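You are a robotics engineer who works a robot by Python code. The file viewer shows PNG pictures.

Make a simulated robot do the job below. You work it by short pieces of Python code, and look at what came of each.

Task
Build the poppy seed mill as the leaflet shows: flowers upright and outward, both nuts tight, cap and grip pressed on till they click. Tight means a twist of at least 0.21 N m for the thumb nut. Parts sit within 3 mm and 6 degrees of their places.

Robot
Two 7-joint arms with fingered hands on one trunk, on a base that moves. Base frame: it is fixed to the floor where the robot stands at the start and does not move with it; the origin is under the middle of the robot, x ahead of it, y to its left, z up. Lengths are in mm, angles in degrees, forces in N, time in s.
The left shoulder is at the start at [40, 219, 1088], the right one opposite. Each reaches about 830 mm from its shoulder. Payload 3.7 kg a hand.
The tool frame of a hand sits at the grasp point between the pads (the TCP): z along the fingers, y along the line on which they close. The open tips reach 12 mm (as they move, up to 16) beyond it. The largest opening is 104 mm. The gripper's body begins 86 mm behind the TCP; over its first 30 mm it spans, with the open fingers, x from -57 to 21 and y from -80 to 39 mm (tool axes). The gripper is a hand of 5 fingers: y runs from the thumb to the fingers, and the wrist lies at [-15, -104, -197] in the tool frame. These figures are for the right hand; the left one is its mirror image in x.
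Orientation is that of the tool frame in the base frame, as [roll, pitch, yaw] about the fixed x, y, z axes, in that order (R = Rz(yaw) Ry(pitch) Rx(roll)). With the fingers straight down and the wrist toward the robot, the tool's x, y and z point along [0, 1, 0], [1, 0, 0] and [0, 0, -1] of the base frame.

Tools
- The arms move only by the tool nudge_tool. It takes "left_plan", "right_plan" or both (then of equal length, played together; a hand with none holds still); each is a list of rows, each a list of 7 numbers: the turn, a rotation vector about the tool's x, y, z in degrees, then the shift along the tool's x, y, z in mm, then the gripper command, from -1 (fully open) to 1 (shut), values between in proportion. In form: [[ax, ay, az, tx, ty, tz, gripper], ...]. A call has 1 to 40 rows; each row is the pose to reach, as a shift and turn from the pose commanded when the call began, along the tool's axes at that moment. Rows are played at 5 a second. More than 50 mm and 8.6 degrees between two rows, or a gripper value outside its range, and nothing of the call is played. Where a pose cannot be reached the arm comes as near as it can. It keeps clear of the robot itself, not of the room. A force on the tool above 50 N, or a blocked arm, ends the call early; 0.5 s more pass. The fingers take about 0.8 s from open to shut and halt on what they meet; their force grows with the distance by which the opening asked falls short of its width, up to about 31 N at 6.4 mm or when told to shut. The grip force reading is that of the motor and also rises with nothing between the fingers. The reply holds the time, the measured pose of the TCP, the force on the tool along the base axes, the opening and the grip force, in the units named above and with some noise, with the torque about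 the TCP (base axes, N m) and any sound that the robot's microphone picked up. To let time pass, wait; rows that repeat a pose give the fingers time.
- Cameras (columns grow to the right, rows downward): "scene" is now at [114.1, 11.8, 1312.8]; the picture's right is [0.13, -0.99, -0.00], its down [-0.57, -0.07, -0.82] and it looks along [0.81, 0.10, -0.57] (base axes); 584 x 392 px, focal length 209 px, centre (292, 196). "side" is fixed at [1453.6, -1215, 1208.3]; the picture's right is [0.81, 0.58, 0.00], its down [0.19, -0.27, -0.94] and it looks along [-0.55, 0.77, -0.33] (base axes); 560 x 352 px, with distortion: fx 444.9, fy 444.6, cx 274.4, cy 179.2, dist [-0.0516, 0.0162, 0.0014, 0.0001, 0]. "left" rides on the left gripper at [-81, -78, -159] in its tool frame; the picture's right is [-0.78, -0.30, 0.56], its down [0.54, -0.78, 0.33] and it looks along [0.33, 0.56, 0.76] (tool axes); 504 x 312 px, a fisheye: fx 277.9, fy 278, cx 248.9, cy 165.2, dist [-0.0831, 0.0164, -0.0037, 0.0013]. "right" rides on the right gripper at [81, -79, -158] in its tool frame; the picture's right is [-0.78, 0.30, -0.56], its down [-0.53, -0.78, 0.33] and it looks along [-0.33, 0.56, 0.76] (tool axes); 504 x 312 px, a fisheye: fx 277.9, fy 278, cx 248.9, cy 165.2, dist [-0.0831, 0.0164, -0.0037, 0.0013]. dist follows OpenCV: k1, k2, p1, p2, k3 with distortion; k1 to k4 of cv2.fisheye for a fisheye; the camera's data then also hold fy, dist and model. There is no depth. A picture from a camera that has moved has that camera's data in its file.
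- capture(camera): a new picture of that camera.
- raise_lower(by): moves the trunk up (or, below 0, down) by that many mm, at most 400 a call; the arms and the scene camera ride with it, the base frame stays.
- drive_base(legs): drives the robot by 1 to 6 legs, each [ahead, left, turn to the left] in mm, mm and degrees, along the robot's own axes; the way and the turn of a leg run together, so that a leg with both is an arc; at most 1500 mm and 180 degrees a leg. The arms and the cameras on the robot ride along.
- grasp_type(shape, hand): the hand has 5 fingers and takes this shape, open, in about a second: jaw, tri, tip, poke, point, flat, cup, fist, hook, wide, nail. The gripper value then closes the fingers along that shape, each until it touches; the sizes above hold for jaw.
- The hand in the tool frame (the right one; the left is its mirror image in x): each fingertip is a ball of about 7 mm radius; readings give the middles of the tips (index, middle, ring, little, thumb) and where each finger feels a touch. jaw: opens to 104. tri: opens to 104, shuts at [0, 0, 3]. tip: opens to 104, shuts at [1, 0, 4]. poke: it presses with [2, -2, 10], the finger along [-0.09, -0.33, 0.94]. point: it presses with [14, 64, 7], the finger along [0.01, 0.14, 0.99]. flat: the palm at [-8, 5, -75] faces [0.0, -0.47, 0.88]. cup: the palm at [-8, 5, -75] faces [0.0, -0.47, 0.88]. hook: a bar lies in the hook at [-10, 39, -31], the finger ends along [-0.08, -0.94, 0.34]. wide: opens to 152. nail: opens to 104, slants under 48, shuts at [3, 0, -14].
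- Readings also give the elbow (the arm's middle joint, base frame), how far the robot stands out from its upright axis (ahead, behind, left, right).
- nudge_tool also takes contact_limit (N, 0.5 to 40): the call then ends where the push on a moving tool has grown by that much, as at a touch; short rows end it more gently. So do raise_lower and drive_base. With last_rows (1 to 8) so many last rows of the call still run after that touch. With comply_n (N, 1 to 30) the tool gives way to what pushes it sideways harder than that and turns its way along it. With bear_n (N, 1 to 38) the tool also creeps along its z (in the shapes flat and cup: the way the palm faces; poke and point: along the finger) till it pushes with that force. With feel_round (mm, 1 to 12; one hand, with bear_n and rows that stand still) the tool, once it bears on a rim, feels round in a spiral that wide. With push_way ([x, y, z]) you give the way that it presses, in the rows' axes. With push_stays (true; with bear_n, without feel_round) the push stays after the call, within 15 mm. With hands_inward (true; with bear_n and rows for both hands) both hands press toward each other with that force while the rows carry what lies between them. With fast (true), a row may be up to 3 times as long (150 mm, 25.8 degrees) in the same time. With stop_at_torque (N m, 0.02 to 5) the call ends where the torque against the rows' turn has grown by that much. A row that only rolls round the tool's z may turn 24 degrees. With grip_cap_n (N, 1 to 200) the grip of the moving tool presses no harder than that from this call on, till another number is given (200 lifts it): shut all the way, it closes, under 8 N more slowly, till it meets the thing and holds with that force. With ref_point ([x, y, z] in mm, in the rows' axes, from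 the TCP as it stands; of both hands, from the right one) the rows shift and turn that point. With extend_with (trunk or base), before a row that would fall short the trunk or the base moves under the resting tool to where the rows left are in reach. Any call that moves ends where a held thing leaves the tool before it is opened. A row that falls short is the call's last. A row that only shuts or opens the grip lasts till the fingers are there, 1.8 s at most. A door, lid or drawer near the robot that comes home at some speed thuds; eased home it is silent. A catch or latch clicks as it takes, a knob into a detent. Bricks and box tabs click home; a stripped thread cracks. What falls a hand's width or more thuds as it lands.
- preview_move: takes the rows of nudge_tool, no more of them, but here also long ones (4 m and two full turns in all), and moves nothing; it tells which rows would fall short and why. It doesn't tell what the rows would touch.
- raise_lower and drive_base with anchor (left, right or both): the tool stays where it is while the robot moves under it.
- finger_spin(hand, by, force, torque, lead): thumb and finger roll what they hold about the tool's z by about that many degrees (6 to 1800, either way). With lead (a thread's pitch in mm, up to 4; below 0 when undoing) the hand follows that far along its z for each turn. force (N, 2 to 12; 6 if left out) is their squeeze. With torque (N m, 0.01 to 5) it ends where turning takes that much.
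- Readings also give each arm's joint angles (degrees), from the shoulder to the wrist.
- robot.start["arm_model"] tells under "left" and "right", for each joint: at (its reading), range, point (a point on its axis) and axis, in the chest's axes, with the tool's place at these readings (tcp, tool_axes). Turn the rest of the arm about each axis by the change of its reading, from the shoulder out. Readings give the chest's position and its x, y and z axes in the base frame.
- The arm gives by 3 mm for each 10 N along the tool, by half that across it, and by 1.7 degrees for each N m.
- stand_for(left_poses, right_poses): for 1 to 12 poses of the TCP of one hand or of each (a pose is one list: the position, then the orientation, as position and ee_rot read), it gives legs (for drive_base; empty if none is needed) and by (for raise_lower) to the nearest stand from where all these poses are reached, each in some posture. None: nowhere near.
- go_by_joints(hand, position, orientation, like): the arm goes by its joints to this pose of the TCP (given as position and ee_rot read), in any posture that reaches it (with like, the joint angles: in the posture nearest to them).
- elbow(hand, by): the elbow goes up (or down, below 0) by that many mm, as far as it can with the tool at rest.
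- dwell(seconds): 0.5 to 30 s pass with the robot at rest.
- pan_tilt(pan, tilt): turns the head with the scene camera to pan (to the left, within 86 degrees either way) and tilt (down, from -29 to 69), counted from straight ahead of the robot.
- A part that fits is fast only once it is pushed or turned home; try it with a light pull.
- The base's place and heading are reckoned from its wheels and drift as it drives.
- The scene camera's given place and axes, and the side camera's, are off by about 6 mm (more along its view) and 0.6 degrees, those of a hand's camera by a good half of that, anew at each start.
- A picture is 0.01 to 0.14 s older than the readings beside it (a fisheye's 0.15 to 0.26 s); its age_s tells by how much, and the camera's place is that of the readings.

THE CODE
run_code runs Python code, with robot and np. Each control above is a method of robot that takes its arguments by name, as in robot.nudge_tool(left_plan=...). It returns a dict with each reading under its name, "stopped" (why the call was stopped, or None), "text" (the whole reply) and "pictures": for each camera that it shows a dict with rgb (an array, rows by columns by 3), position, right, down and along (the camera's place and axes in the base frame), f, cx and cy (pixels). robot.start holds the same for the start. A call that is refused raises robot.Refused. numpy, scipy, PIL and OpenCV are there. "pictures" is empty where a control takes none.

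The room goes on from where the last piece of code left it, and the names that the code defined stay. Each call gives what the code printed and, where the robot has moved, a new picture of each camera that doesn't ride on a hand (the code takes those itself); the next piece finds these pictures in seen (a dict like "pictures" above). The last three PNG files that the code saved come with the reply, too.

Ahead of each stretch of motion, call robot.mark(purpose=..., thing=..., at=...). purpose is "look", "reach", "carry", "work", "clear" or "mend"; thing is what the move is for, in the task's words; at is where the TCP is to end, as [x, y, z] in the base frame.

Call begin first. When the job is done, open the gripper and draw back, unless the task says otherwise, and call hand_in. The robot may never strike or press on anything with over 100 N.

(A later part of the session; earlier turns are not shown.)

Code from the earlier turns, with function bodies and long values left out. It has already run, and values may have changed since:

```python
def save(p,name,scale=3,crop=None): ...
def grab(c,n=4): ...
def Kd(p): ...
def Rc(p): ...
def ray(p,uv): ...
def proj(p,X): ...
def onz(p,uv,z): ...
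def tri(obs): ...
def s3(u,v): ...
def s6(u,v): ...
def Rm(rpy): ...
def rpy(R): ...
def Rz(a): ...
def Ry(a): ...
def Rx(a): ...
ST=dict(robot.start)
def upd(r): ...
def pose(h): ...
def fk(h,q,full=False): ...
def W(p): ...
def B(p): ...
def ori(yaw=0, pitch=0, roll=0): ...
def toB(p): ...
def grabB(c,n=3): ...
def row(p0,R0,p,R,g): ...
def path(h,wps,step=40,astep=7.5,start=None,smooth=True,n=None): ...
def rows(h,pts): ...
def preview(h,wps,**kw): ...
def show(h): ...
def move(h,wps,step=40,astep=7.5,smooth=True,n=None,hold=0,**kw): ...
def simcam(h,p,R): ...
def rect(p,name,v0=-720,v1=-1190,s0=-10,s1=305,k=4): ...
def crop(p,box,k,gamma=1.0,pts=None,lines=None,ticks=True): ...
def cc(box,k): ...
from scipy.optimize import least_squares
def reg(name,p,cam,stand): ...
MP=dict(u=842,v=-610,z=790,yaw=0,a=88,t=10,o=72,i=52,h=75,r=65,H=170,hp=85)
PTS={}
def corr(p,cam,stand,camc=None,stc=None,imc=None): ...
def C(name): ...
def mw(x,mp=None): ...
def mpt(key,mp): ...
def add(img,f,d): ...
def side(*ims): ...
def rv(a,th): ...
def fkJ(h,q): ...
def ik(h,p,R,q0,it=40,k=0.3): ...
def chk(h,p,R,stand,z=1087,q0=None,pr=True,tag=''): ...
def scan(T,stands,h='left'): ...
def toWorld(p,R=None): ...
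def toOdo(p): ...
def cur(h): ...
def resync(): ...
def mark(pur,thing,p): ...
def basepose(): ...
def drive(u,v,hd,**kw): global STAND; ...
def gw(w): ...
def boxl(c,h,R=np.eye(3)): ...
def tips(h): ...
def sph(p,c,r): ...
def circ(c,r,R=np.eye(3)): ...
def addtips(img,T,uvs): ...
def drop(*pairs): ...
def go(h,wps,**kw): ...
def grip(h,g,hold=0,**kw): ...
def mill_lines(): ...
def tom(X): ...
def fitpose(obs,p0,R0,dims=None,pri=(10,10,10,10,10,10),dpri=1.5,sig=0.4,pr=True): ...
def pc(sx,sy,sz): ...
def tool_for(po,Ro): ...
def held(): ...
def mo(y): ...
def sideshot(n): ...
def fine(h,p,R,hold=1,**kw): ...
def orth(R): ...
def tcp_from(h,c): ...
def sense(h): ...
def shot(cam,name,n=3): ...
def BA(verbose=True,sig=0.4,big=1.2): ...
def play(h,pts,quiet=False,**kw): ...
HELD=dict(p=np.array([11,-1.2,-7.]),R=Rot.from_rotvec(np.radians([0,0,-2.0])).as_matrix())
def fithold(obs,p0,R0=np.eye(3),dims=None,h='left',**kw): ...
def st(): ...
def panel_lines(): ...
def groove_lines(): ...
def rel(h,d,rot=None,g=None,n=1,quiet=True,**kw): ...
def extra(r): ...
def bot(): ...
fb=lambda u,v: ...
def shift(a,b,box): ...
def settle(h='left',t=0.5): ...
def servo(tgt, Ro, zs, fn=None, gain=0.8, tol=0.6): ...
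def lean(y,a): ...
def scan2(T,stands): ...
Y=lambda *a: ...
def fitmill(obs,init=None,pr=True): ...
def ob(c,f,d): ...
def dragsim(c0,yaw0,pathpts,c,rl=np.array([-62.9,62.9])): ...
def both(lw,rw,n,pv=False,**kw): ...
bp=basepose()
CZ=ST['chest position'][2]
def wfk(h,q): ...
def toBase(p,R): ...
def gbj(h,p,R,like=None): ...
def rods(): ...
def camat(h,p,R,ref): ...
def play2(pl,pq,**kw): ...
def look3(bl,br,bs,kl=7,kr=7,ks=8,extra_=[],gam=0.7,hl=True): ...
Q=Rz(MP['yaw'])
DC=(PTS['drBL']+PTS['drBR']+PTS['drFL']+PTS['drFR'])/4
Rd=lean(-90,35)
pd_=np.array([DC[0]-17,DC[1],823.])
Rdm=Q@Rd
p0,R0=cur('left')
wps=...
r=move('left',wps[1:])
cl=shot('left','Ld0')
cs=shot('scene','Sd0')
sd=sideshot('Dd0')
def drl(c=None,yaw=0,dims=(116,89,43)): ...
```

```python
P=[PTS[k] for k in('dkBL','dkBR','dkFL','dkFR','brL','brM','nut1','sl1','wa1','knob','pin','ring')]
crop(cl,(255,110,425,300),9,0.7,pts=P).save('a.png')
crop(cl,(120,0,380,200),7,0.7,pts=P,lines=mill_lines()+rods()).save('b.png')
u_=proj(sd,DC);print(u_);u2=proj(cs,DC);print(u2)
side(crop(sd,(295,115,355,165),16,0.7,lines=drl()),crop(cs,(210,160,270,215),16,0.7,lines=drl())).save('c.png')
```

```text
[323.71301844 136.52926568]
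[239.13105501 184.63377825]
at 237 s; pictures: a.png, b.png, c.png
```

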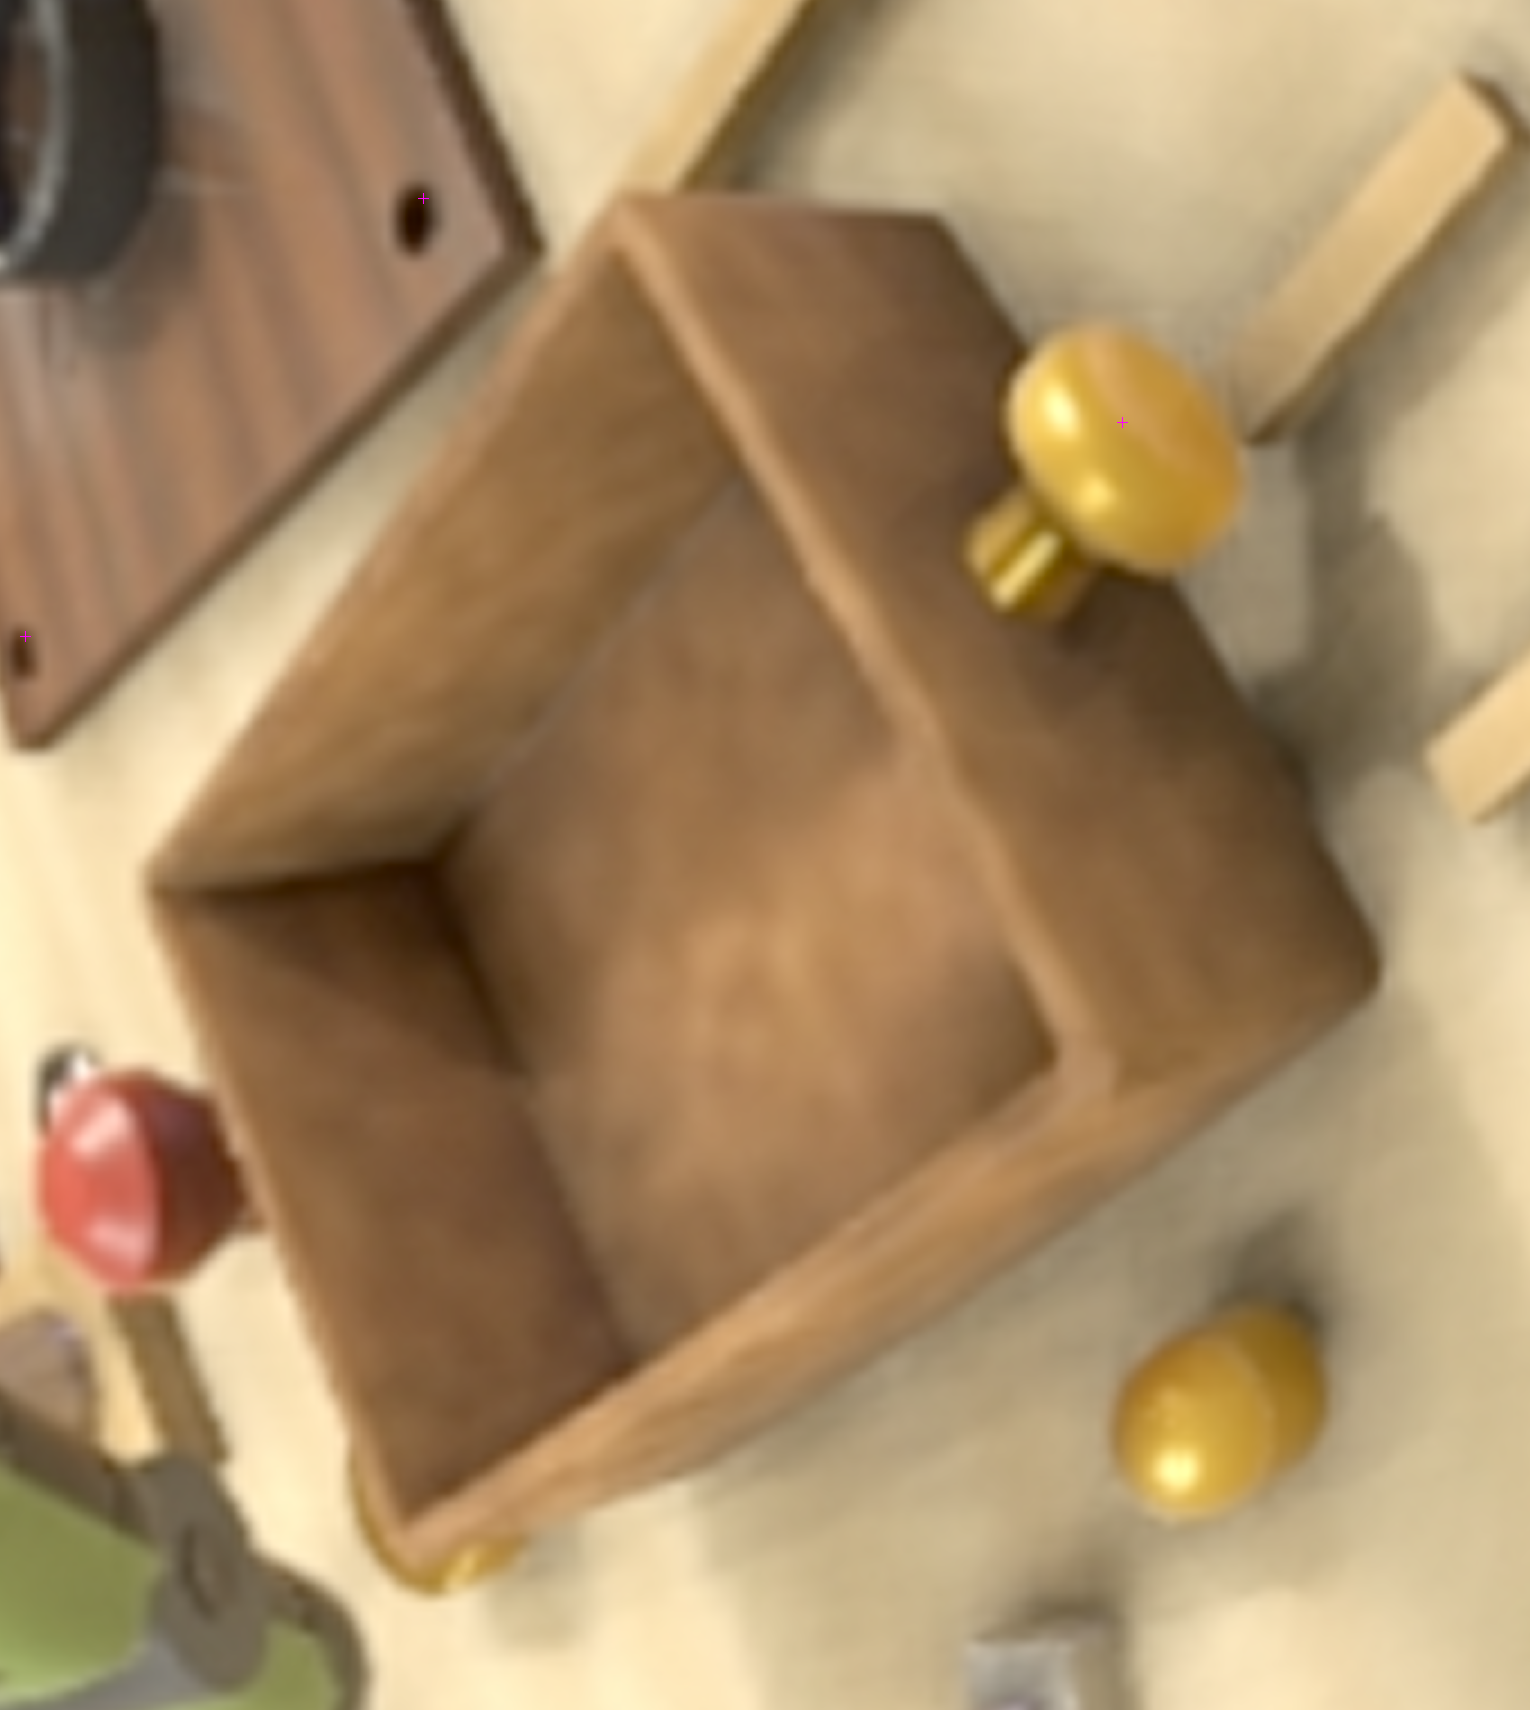

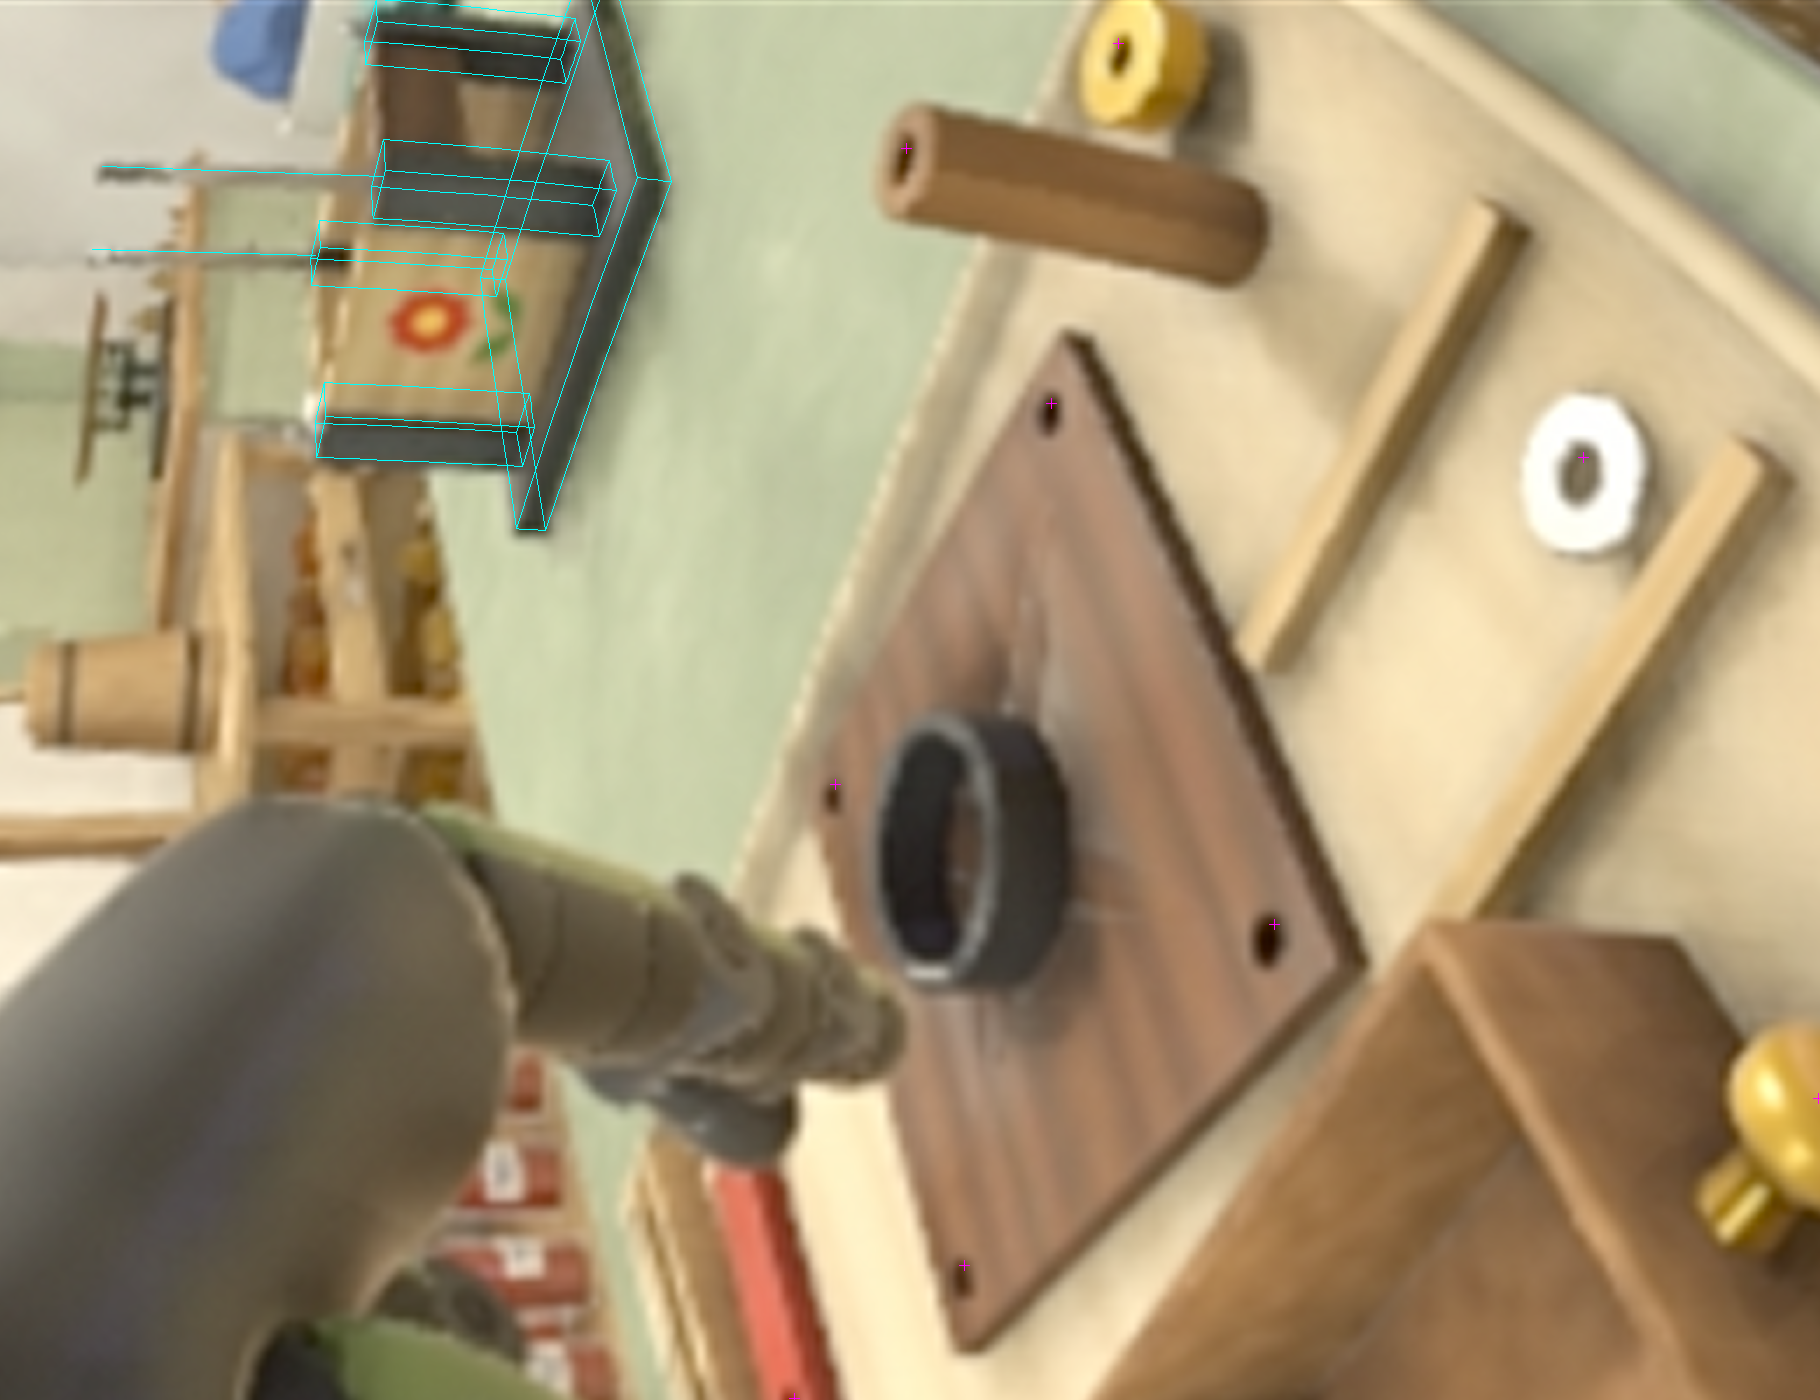

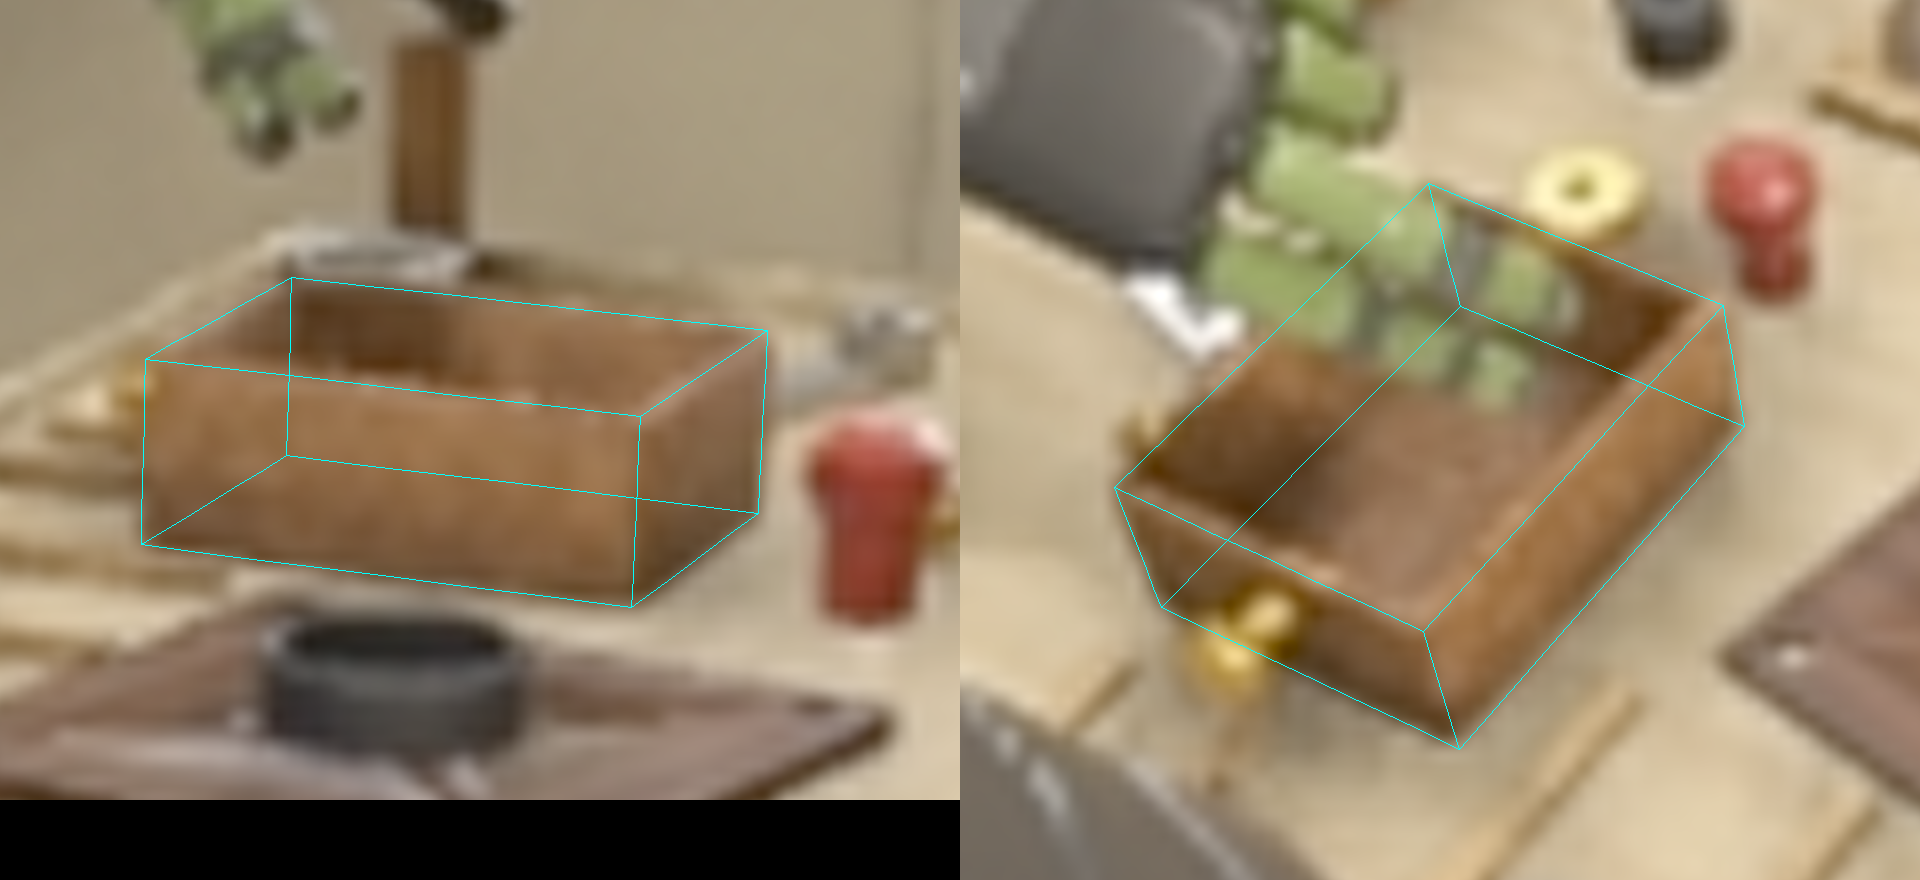

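```python
f=cc((255,110),9)
def dq(sx,sy,sz): return lambda d:[sx*d[0]/2,sy*d[1]/2,-sz*d[2]]
obs=[(cl,dq(-1,-1,0),f(618,197)),(cl,dq(-1,-1,1),f(940,216)),(cl,dq(-1,1,0),f(1113,1093)),(cl,dq(-1,1,1),f(1388,977)),(cl,dq(1,-1,0),f(141,886)),(cl,dq(1,1,0),f(402,1570))]
pD,RD,dD=fitpose(obs,DC,np.eye(3),dims=[116,89,43],pri=(0.2,0.2,5,10,10,1.0),dpri=1.0)
print(pD,np.degrees(np.arctan2(RD[1,0],RD[0,0])))
# camera shift implied by the known points
g=cc((120,0),7)
known=[(PTS['dkFR'],g(1048,415)),(PTS['dkFL'],g(1266,941)),(PTS['dkBL'],g(961,1281)),(PTS['dkBR'],g(832,797)),(PTS['sl1'],g(903,162)),(PTS['nut1'],g(1120,54)),(PTS['wa1'],g(1581,474)),(mw([-MP['r'],MP['r'],MP['H']]),g(100,173)),(mw([MP['a'],MP['a'],0]),g(520,537))]
s=least_squares(lambda x:np.concatenate([proj(cl,X+x)-np.array(u) for X,u in known]),np.zeros(3));print(s.x.round(1),s.fun.round(1))
print('cap',onz(cl,f(1185,1430),800),'knob',onz(cl,f(1127,447),809))
crop(cl,(255,110,425,300),7,0.7,lines=boxl(pD-RD@[0,0,dD[2]/2],dD/2,RD)).save('a.png')
print(ST['left_fingertips'])
```

```text
fit [-0.1  0.  -0.2  1.4  4.1  1.4] dims [116.8  89.9  43.6] sd [0.2 0.2 0.2 0.9 0.4 0.7 0.7 0.5 0.5] res [ 0.3  0.3 -0.3  0.  -0.3 -0.5  0.4  0.5 -0.1 -0.1  0.2 -0.1]
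[701.25972788  46.80320797 831.91713943] -0.20698928902215427
[2.  1.9 0.7] [ 0.1  0.2  0.7  0.1  0.1 -0.4  0.1 -0.2 -0.   0.  -0.6  0.  -0.   0.3
 -0.1  0.1 -0.8 -0.2]
cap [677.70343193 117.45057834 800.        ] knob [626.59521969  44.68274971 809.        ]
[[-8.8, 58.1, 2.6], [8.0, 59.1, 4.6], [25.9, -7.1, -54.8], [36.2, -7.9, -61.7], [-0.1, -60.3, 1.6]]
at 237 s; pictures: a.png
```

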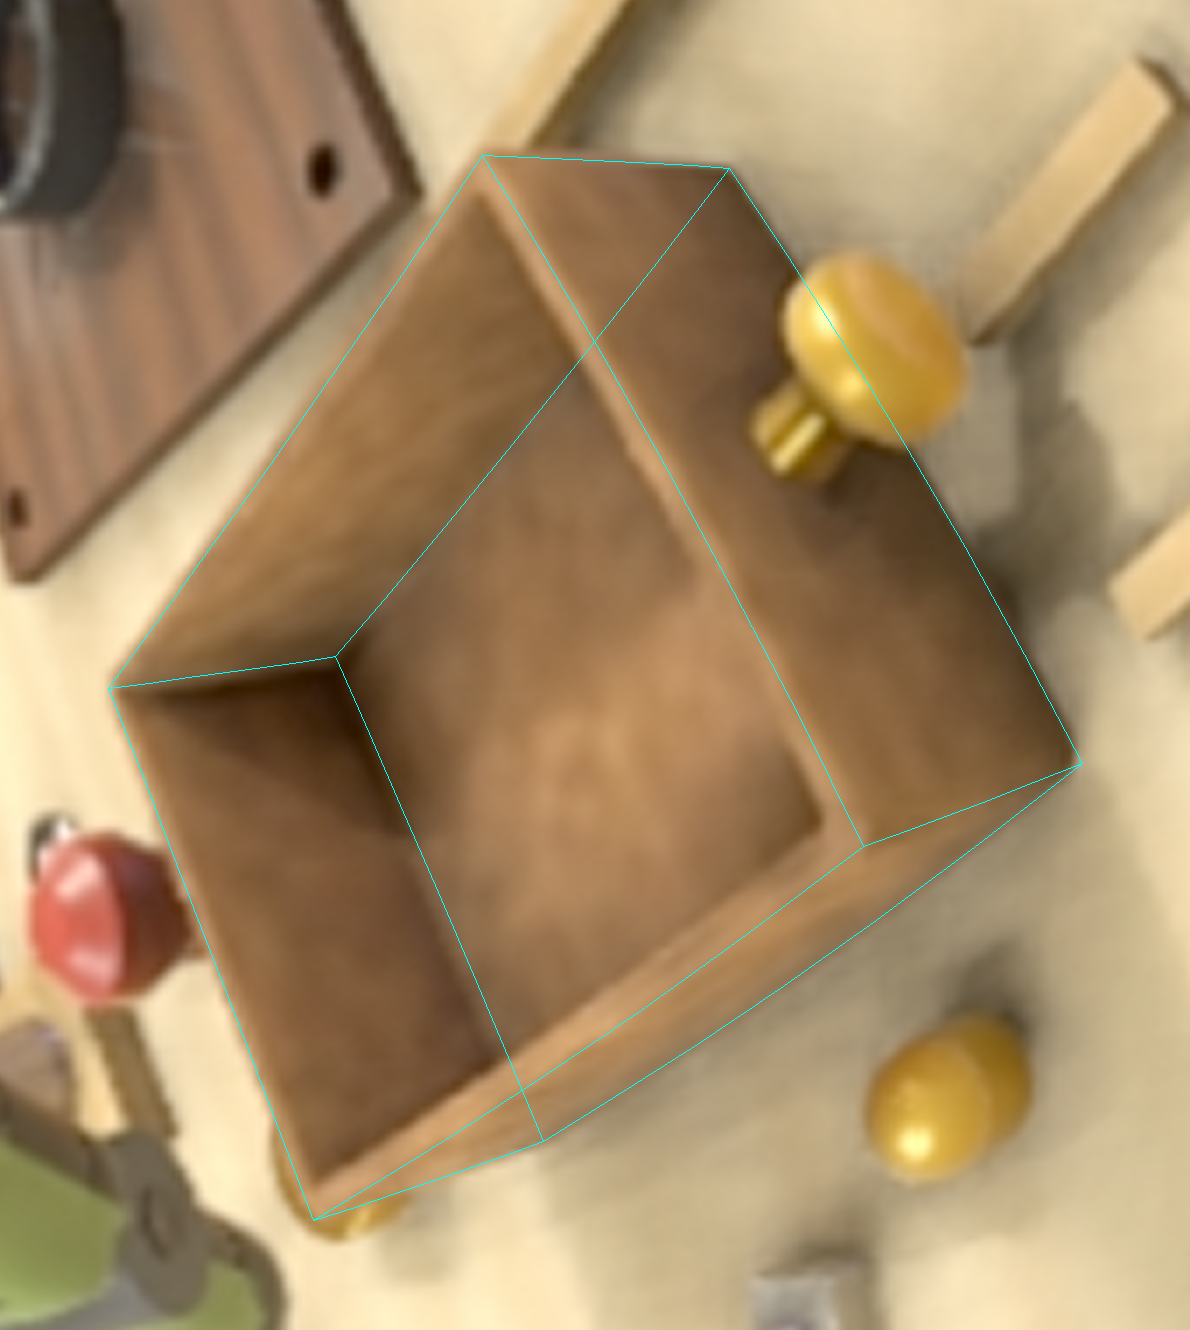

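```python
resync()
pd_=np.array([683.5,46.2,820.5])
r=move('left',[(pd_+[0,0,28],Rd,-1)],step=20,quiet=True)
print(cur('left')[0])
r=move('left',[(pd_,Rd,-1)],step=10,contact_limit=3)
assert r['stopped'] is None
r=grip('left',gw(70),hold=2,grip_cap_n=12);print(ST['left_fingertips'],ST.get('left_touch'))
cl=shot('left','Ld1')
crop(cl,(170,60,420,312),6,0.7,lines=boxl(pD-RD@[0,0,dD[2]/2],dD/2,RD)).save('a.png')
```

```text
[684.00680216  42.96783813 847.13543235]
left t 241.8 pos [685.1  45.3 821.5] err [ 1.6 -0.9  1. ] rot err [-0.2  0.1 -0.1] F [ 0.2 -0.3  1.9] T [0.   0.02 0.01] w 98.9 gf 0.1 q [126.8, 130.8, -130.9, 79.5, 120.1, -65.4, -137.4]
left t 243.0 pos [684.7  42.9 822.2] err [ 1.2 -3.3  1.7] rot err [-0.1  0.2 -0.2] F [-0.1 -0.6  3.9] T [-0.04  0.04 -0.04] w 93.6 gf 9.8 q [126.6, 130.8, -130.8, 79.7, 120.0, -65.4, -137.2]
[[-7.4, 56.1, 4.2], [9.0, 48.9, 3.4], [25.1, -6.9, -60.5], [35.5, -8.0, -66.1], [0.8, -57.9, 1.5]] [[-9.5, 43.6, -17.4], [8.9, 44.0, 4.6], None, None, [-0.2, -49.1, -11.1]]
at 243 s; pictures: scene, side, a.png
```

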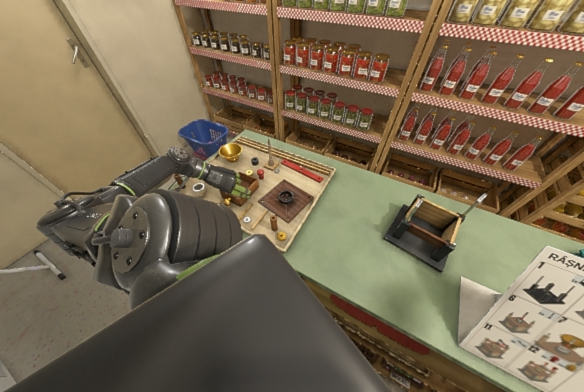

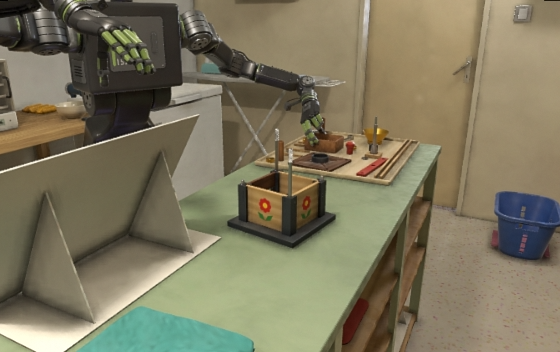

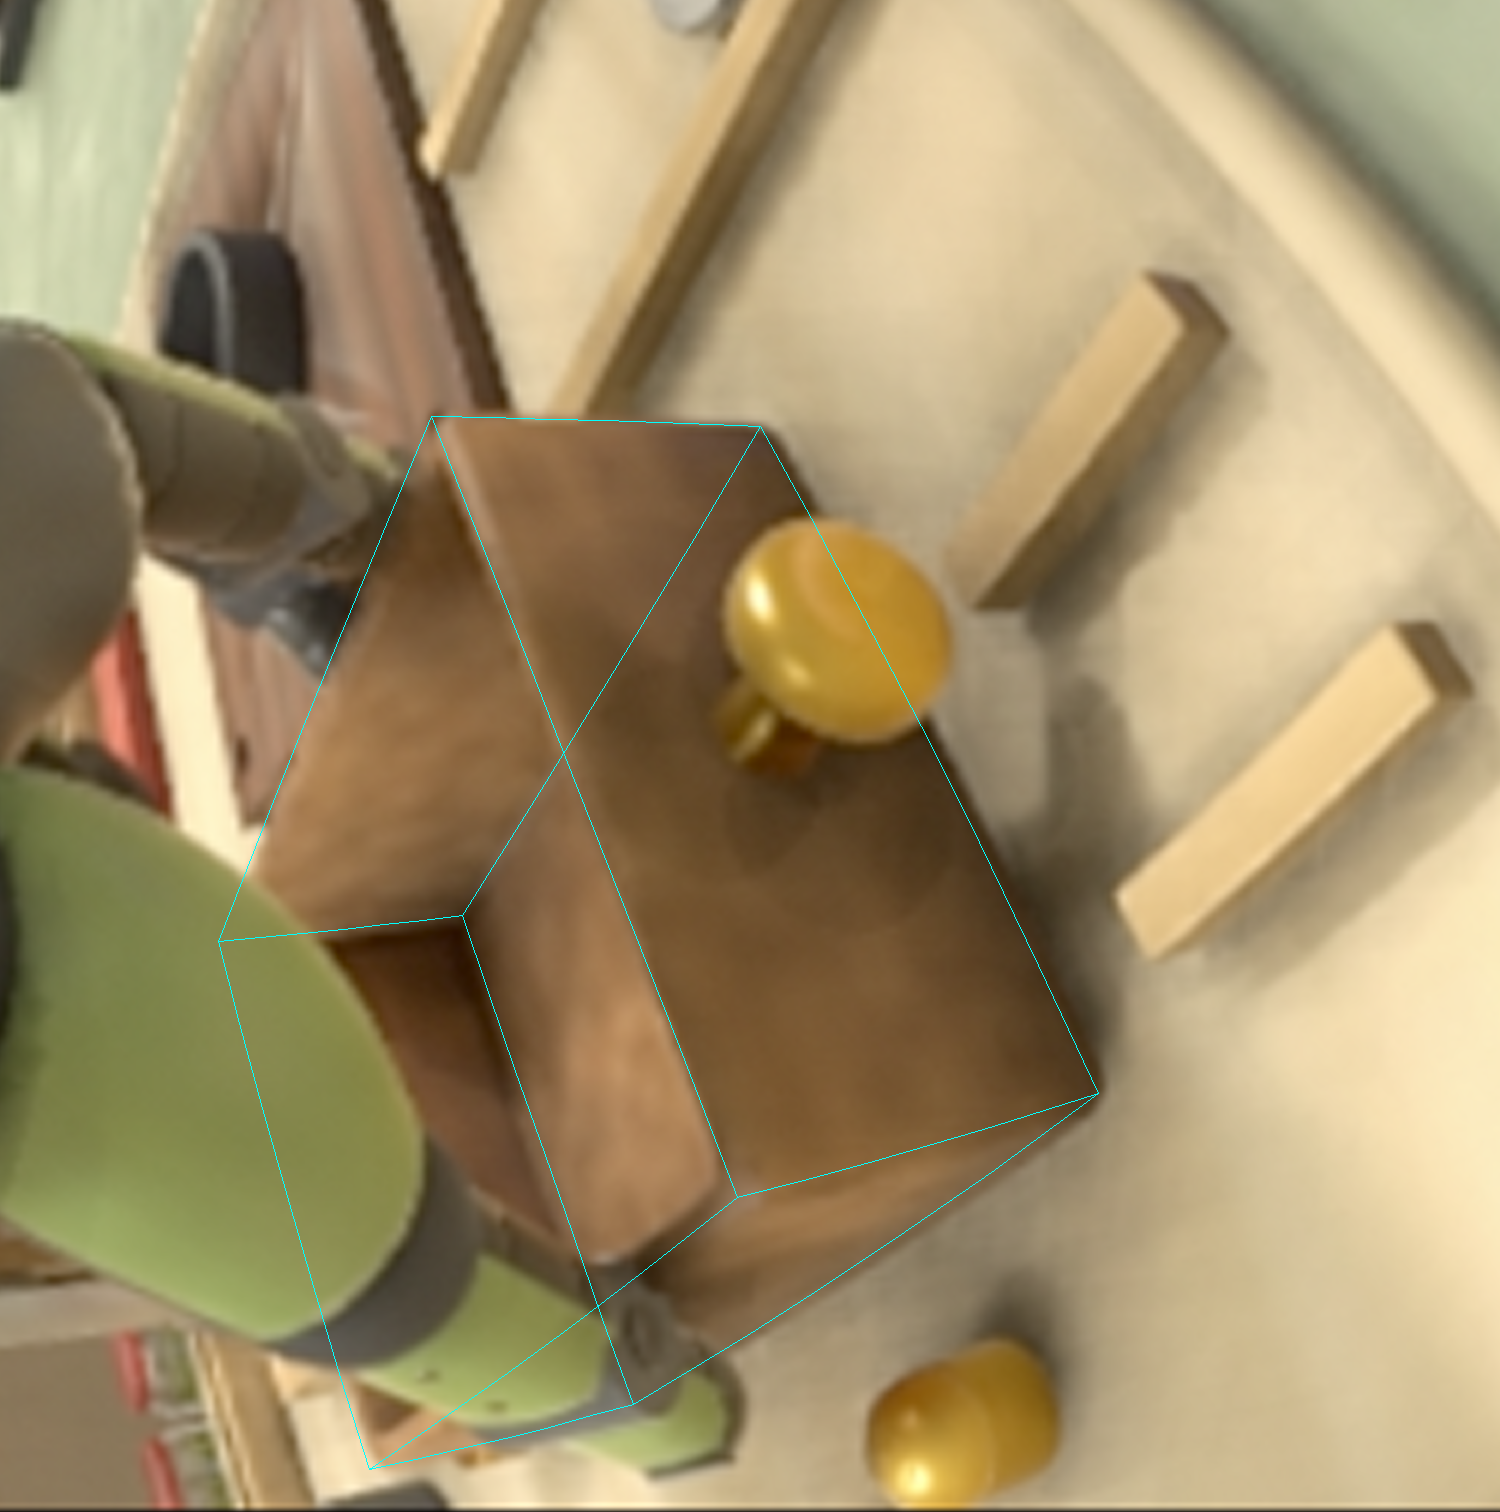

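```python
mark('carry','drawer',mw([-88,0,35]))
r=rel('left',[0,0,14],n=3,quiet=False);print(ST['left_fingertips'],ST.get('left_touch'))
p0,R0=cur('left');HELD.update(p=Rd.T@(pD-np.array([684.7,42.9,822.2])),R=Rd.T@RD)
def dlines():
    po,Ro=held();return [(l,(255,255,0)) for l in boxl(po-Ro@[0,0,dD[2]/2],dD/2,Ro)]
settle();cl=shot('left','Ld2');sd=sideshot('Dd2')
crop(cl,(170,60,420,312),6,0.7,lines=dlines()).save('a.png')
crop(sd,(295,110,355,165),16,0.7,lines=dlines()).save('b.png')
```

```text
left t 244.6 pos [684.5  44.1 837.3] err [-0.3  0.3  2.4] rot err [ 0.7 -0.7 -0.1] F [-0.9 -1.1  5. ] T [ 0.29 -0.02 -0.01] w 90.0 gf 11.4 q [124.5, 130.9, -127.9, 82.0, 119.9, -65.6, -135.6]
[[-7.8, 47.7, 6.4], [9.2, 43.2, 4.3], [26.2, -4.8, -65.0], [36.5, -5.9, -70.3], [4.3, -45.2, 5.7]] [[-9.5, 37.4, -14.8], [8.1, 38.1, 4.6], None, None, [1.8, -51.7, 11.1]]
at 246 s; pictures: scene, side, a.png, b.png
```

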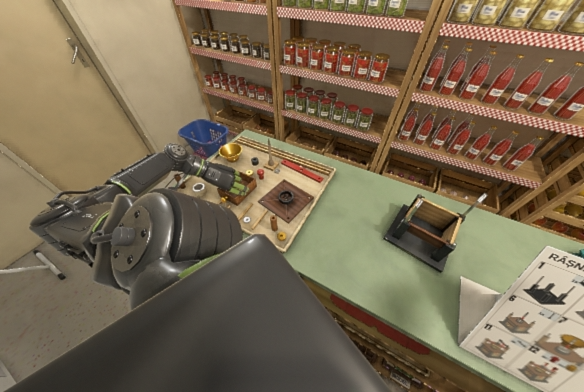

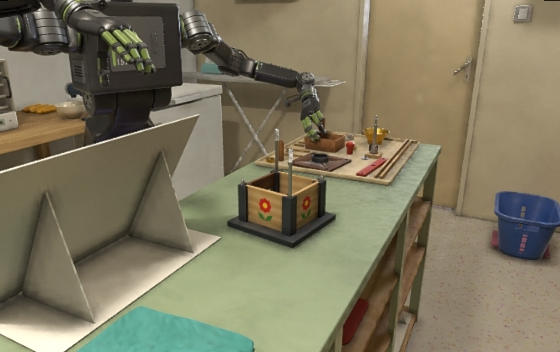

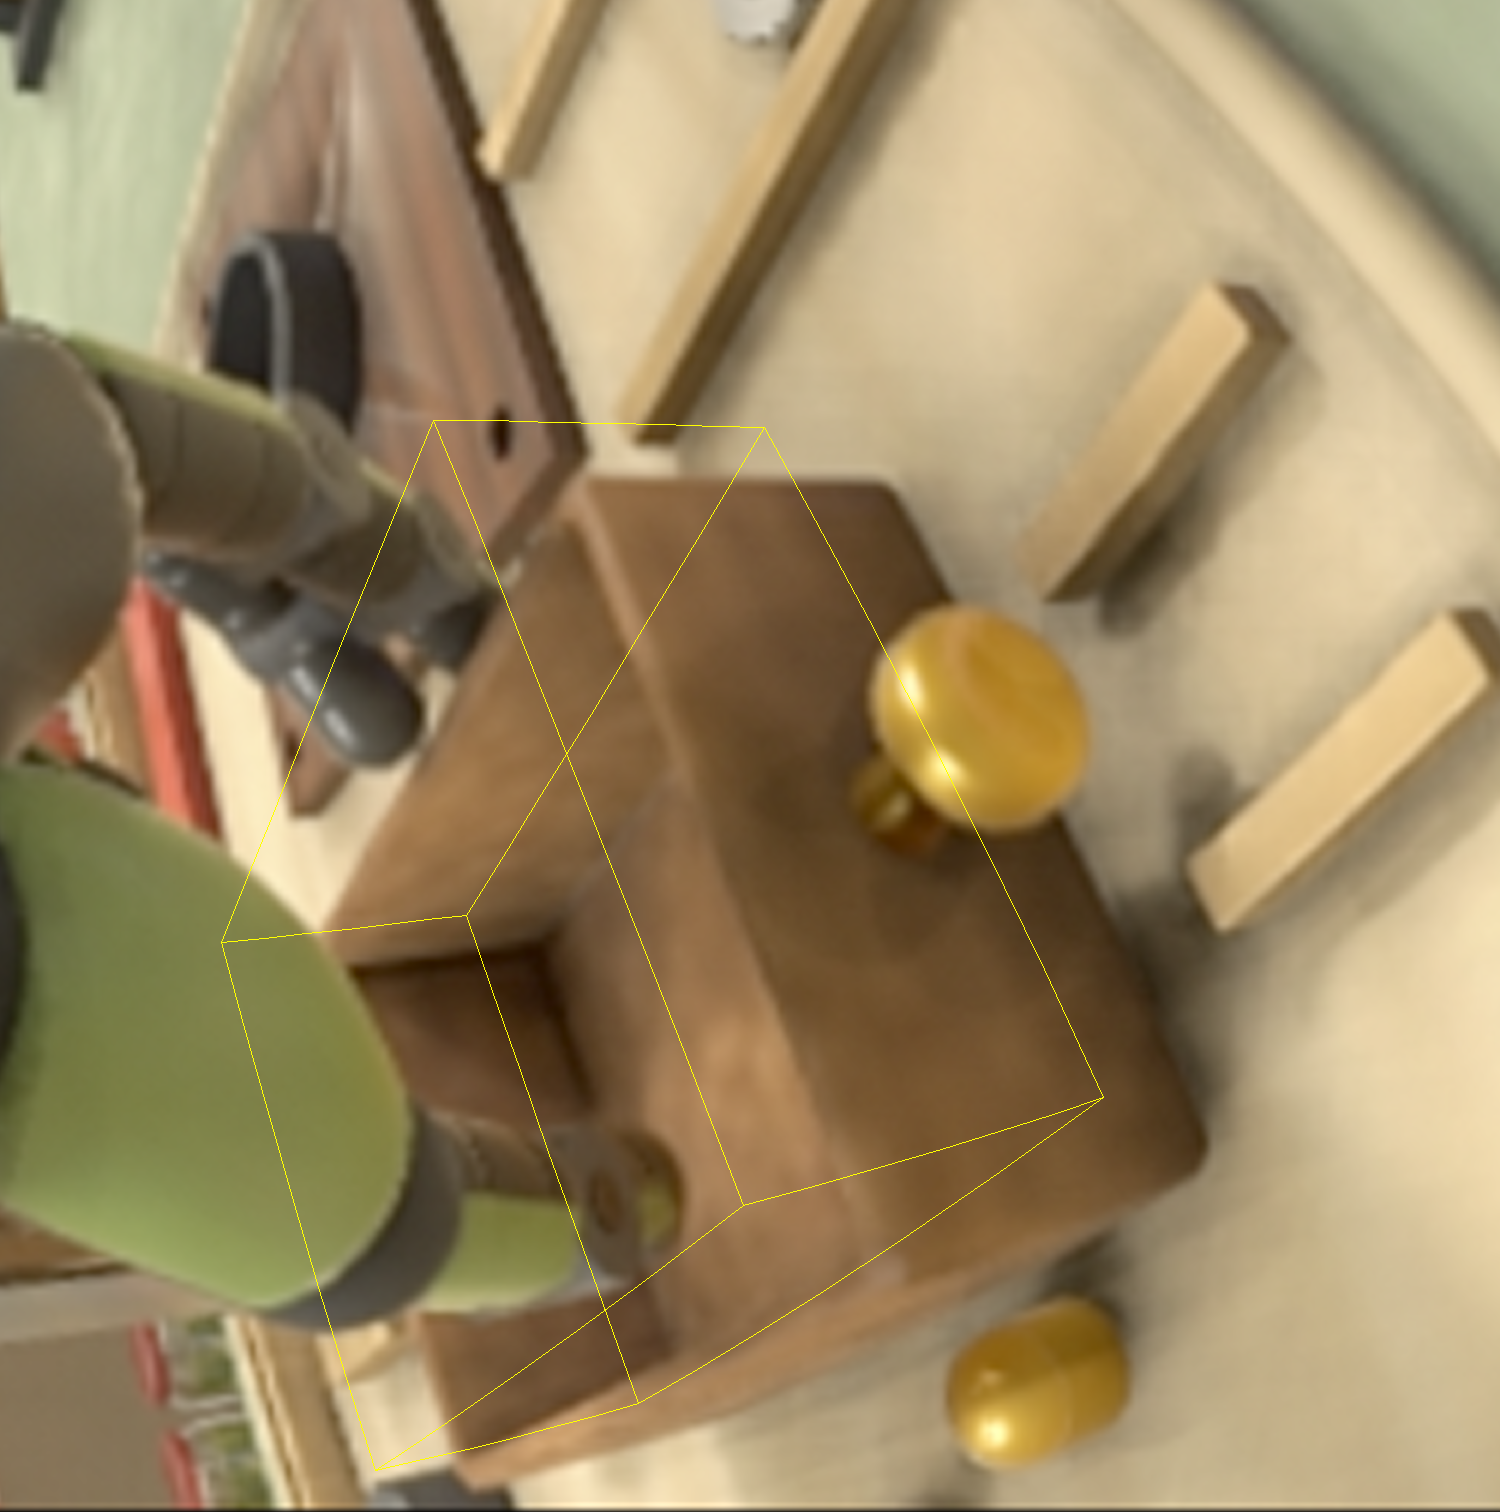

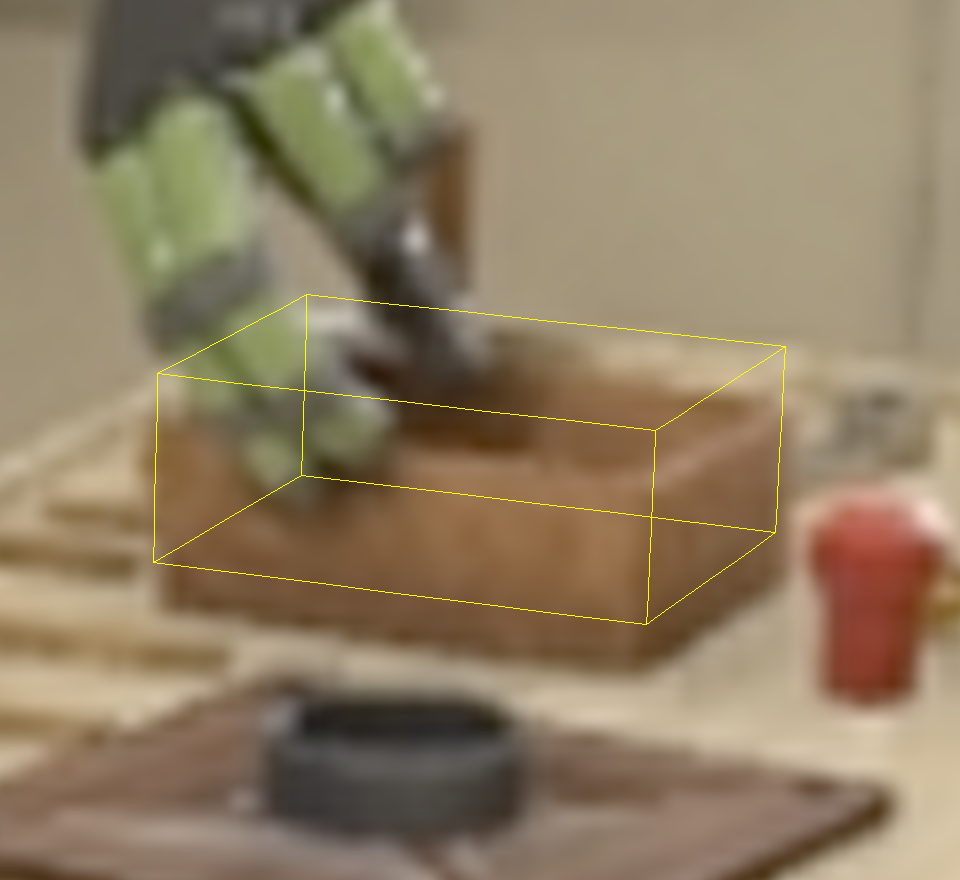

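```python
for y in(0,):
    for pt_ in(0,-10,-20):
        R=Ry(pt_)@ori(y)
        chk('left',[643,54,828],R,bp,z=CZ,tag='grasp %d'%pt_)
        chk('left',[643,54,900],R,bp,z=CZ,tag='above %d'%pt_)
        chk('left',mw([-195,0,42]),Q@R,bp,z=CZ,tag='front %d'%pt_)
        chk('left',mw([-100,0,40]),Q@R,bp,z=CZ,tag='in %d'%pt_)
resync();p0,R0=cur('left')
mark('mend','drawer',np.array([643,54,828.]))
r=move('left',[(p0+[0,0,7],R0,gw(84)),(p0+[0,0,30],R0,gw(80))],n=4,smooth=False)
print(ST.get('left_touch'))
settle();cl=shot('left','Ld3')
crop(cl,(220,80,460,312),7,0.7).save('a.png')
```

```text
grasp 0    left err 0 margin 28 [  62  119 -117  106   14   -5   82] elbow [ 358.   72. 1256.]
above 0    left err 0 margin 21 [ 42 126 -97 113  66   0  39] elbow [ 357.   51. 1327.]
front 0    left err 0 margin 26 [  74   20 -106  112   33  -89  113] elbow [ 664. -270. 1114.]
in 0       left err 0 margin 33 [ 66  23 -90  95  30 -82  92] elbow [ 653. -253. 1079.]
grasp -10  left err 0 margin 17 [  84  128 -130  107  -18   -4  101] elbow [ 296.   70. 1209.]
above -10  left err 0 margin 15 [  67  132 -112  114   23   -2   68] elbow [ 288.   60. 1273.]
front -10  left err 0 margin 19 [  75   17 -113  114   23  -96  121] elbow [ 662. -287. 1112.]
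in -10     left err 0 margin 29 [ 60  23 -89  99  14 -86  94] elbow [ 640. -248. 1052.]
grasp -20  left err 0 margin 7 [ 101  140 -135  106  -16    1   85] elbow [ 236.   46. 1144.]
above -20  left err 0 margin 7 [  85  140 -121  114   -1    0   80] elbow [ 234.   50. 1212.]
front -20  left err 0 margin 26 [  4   3 -46 114 -43 -81  53] elbow [ 392. -254.  886.]
in -20     left err 0 margin 28 [ 42  20 -73 100 -11 -87  83] elbow [ 586. -238.  978.]
left t 247.1 pos [684.3  44.2 864.3] err [ 0.2 -0.7 -0.2] rot err [-0.  -0.1 -0. ] F [ 0.9 -0.   0. ] T [0.02 0.01 0.  ] w 81.2 gf 10.8 q [121.3, 130.8, -123.0, 85.0, 120.2, -67.1, -132.2]
[None, [4.5, 36.1, 8.1], None, None, None]
at 248 s; pictures: scene, side, a.png
```

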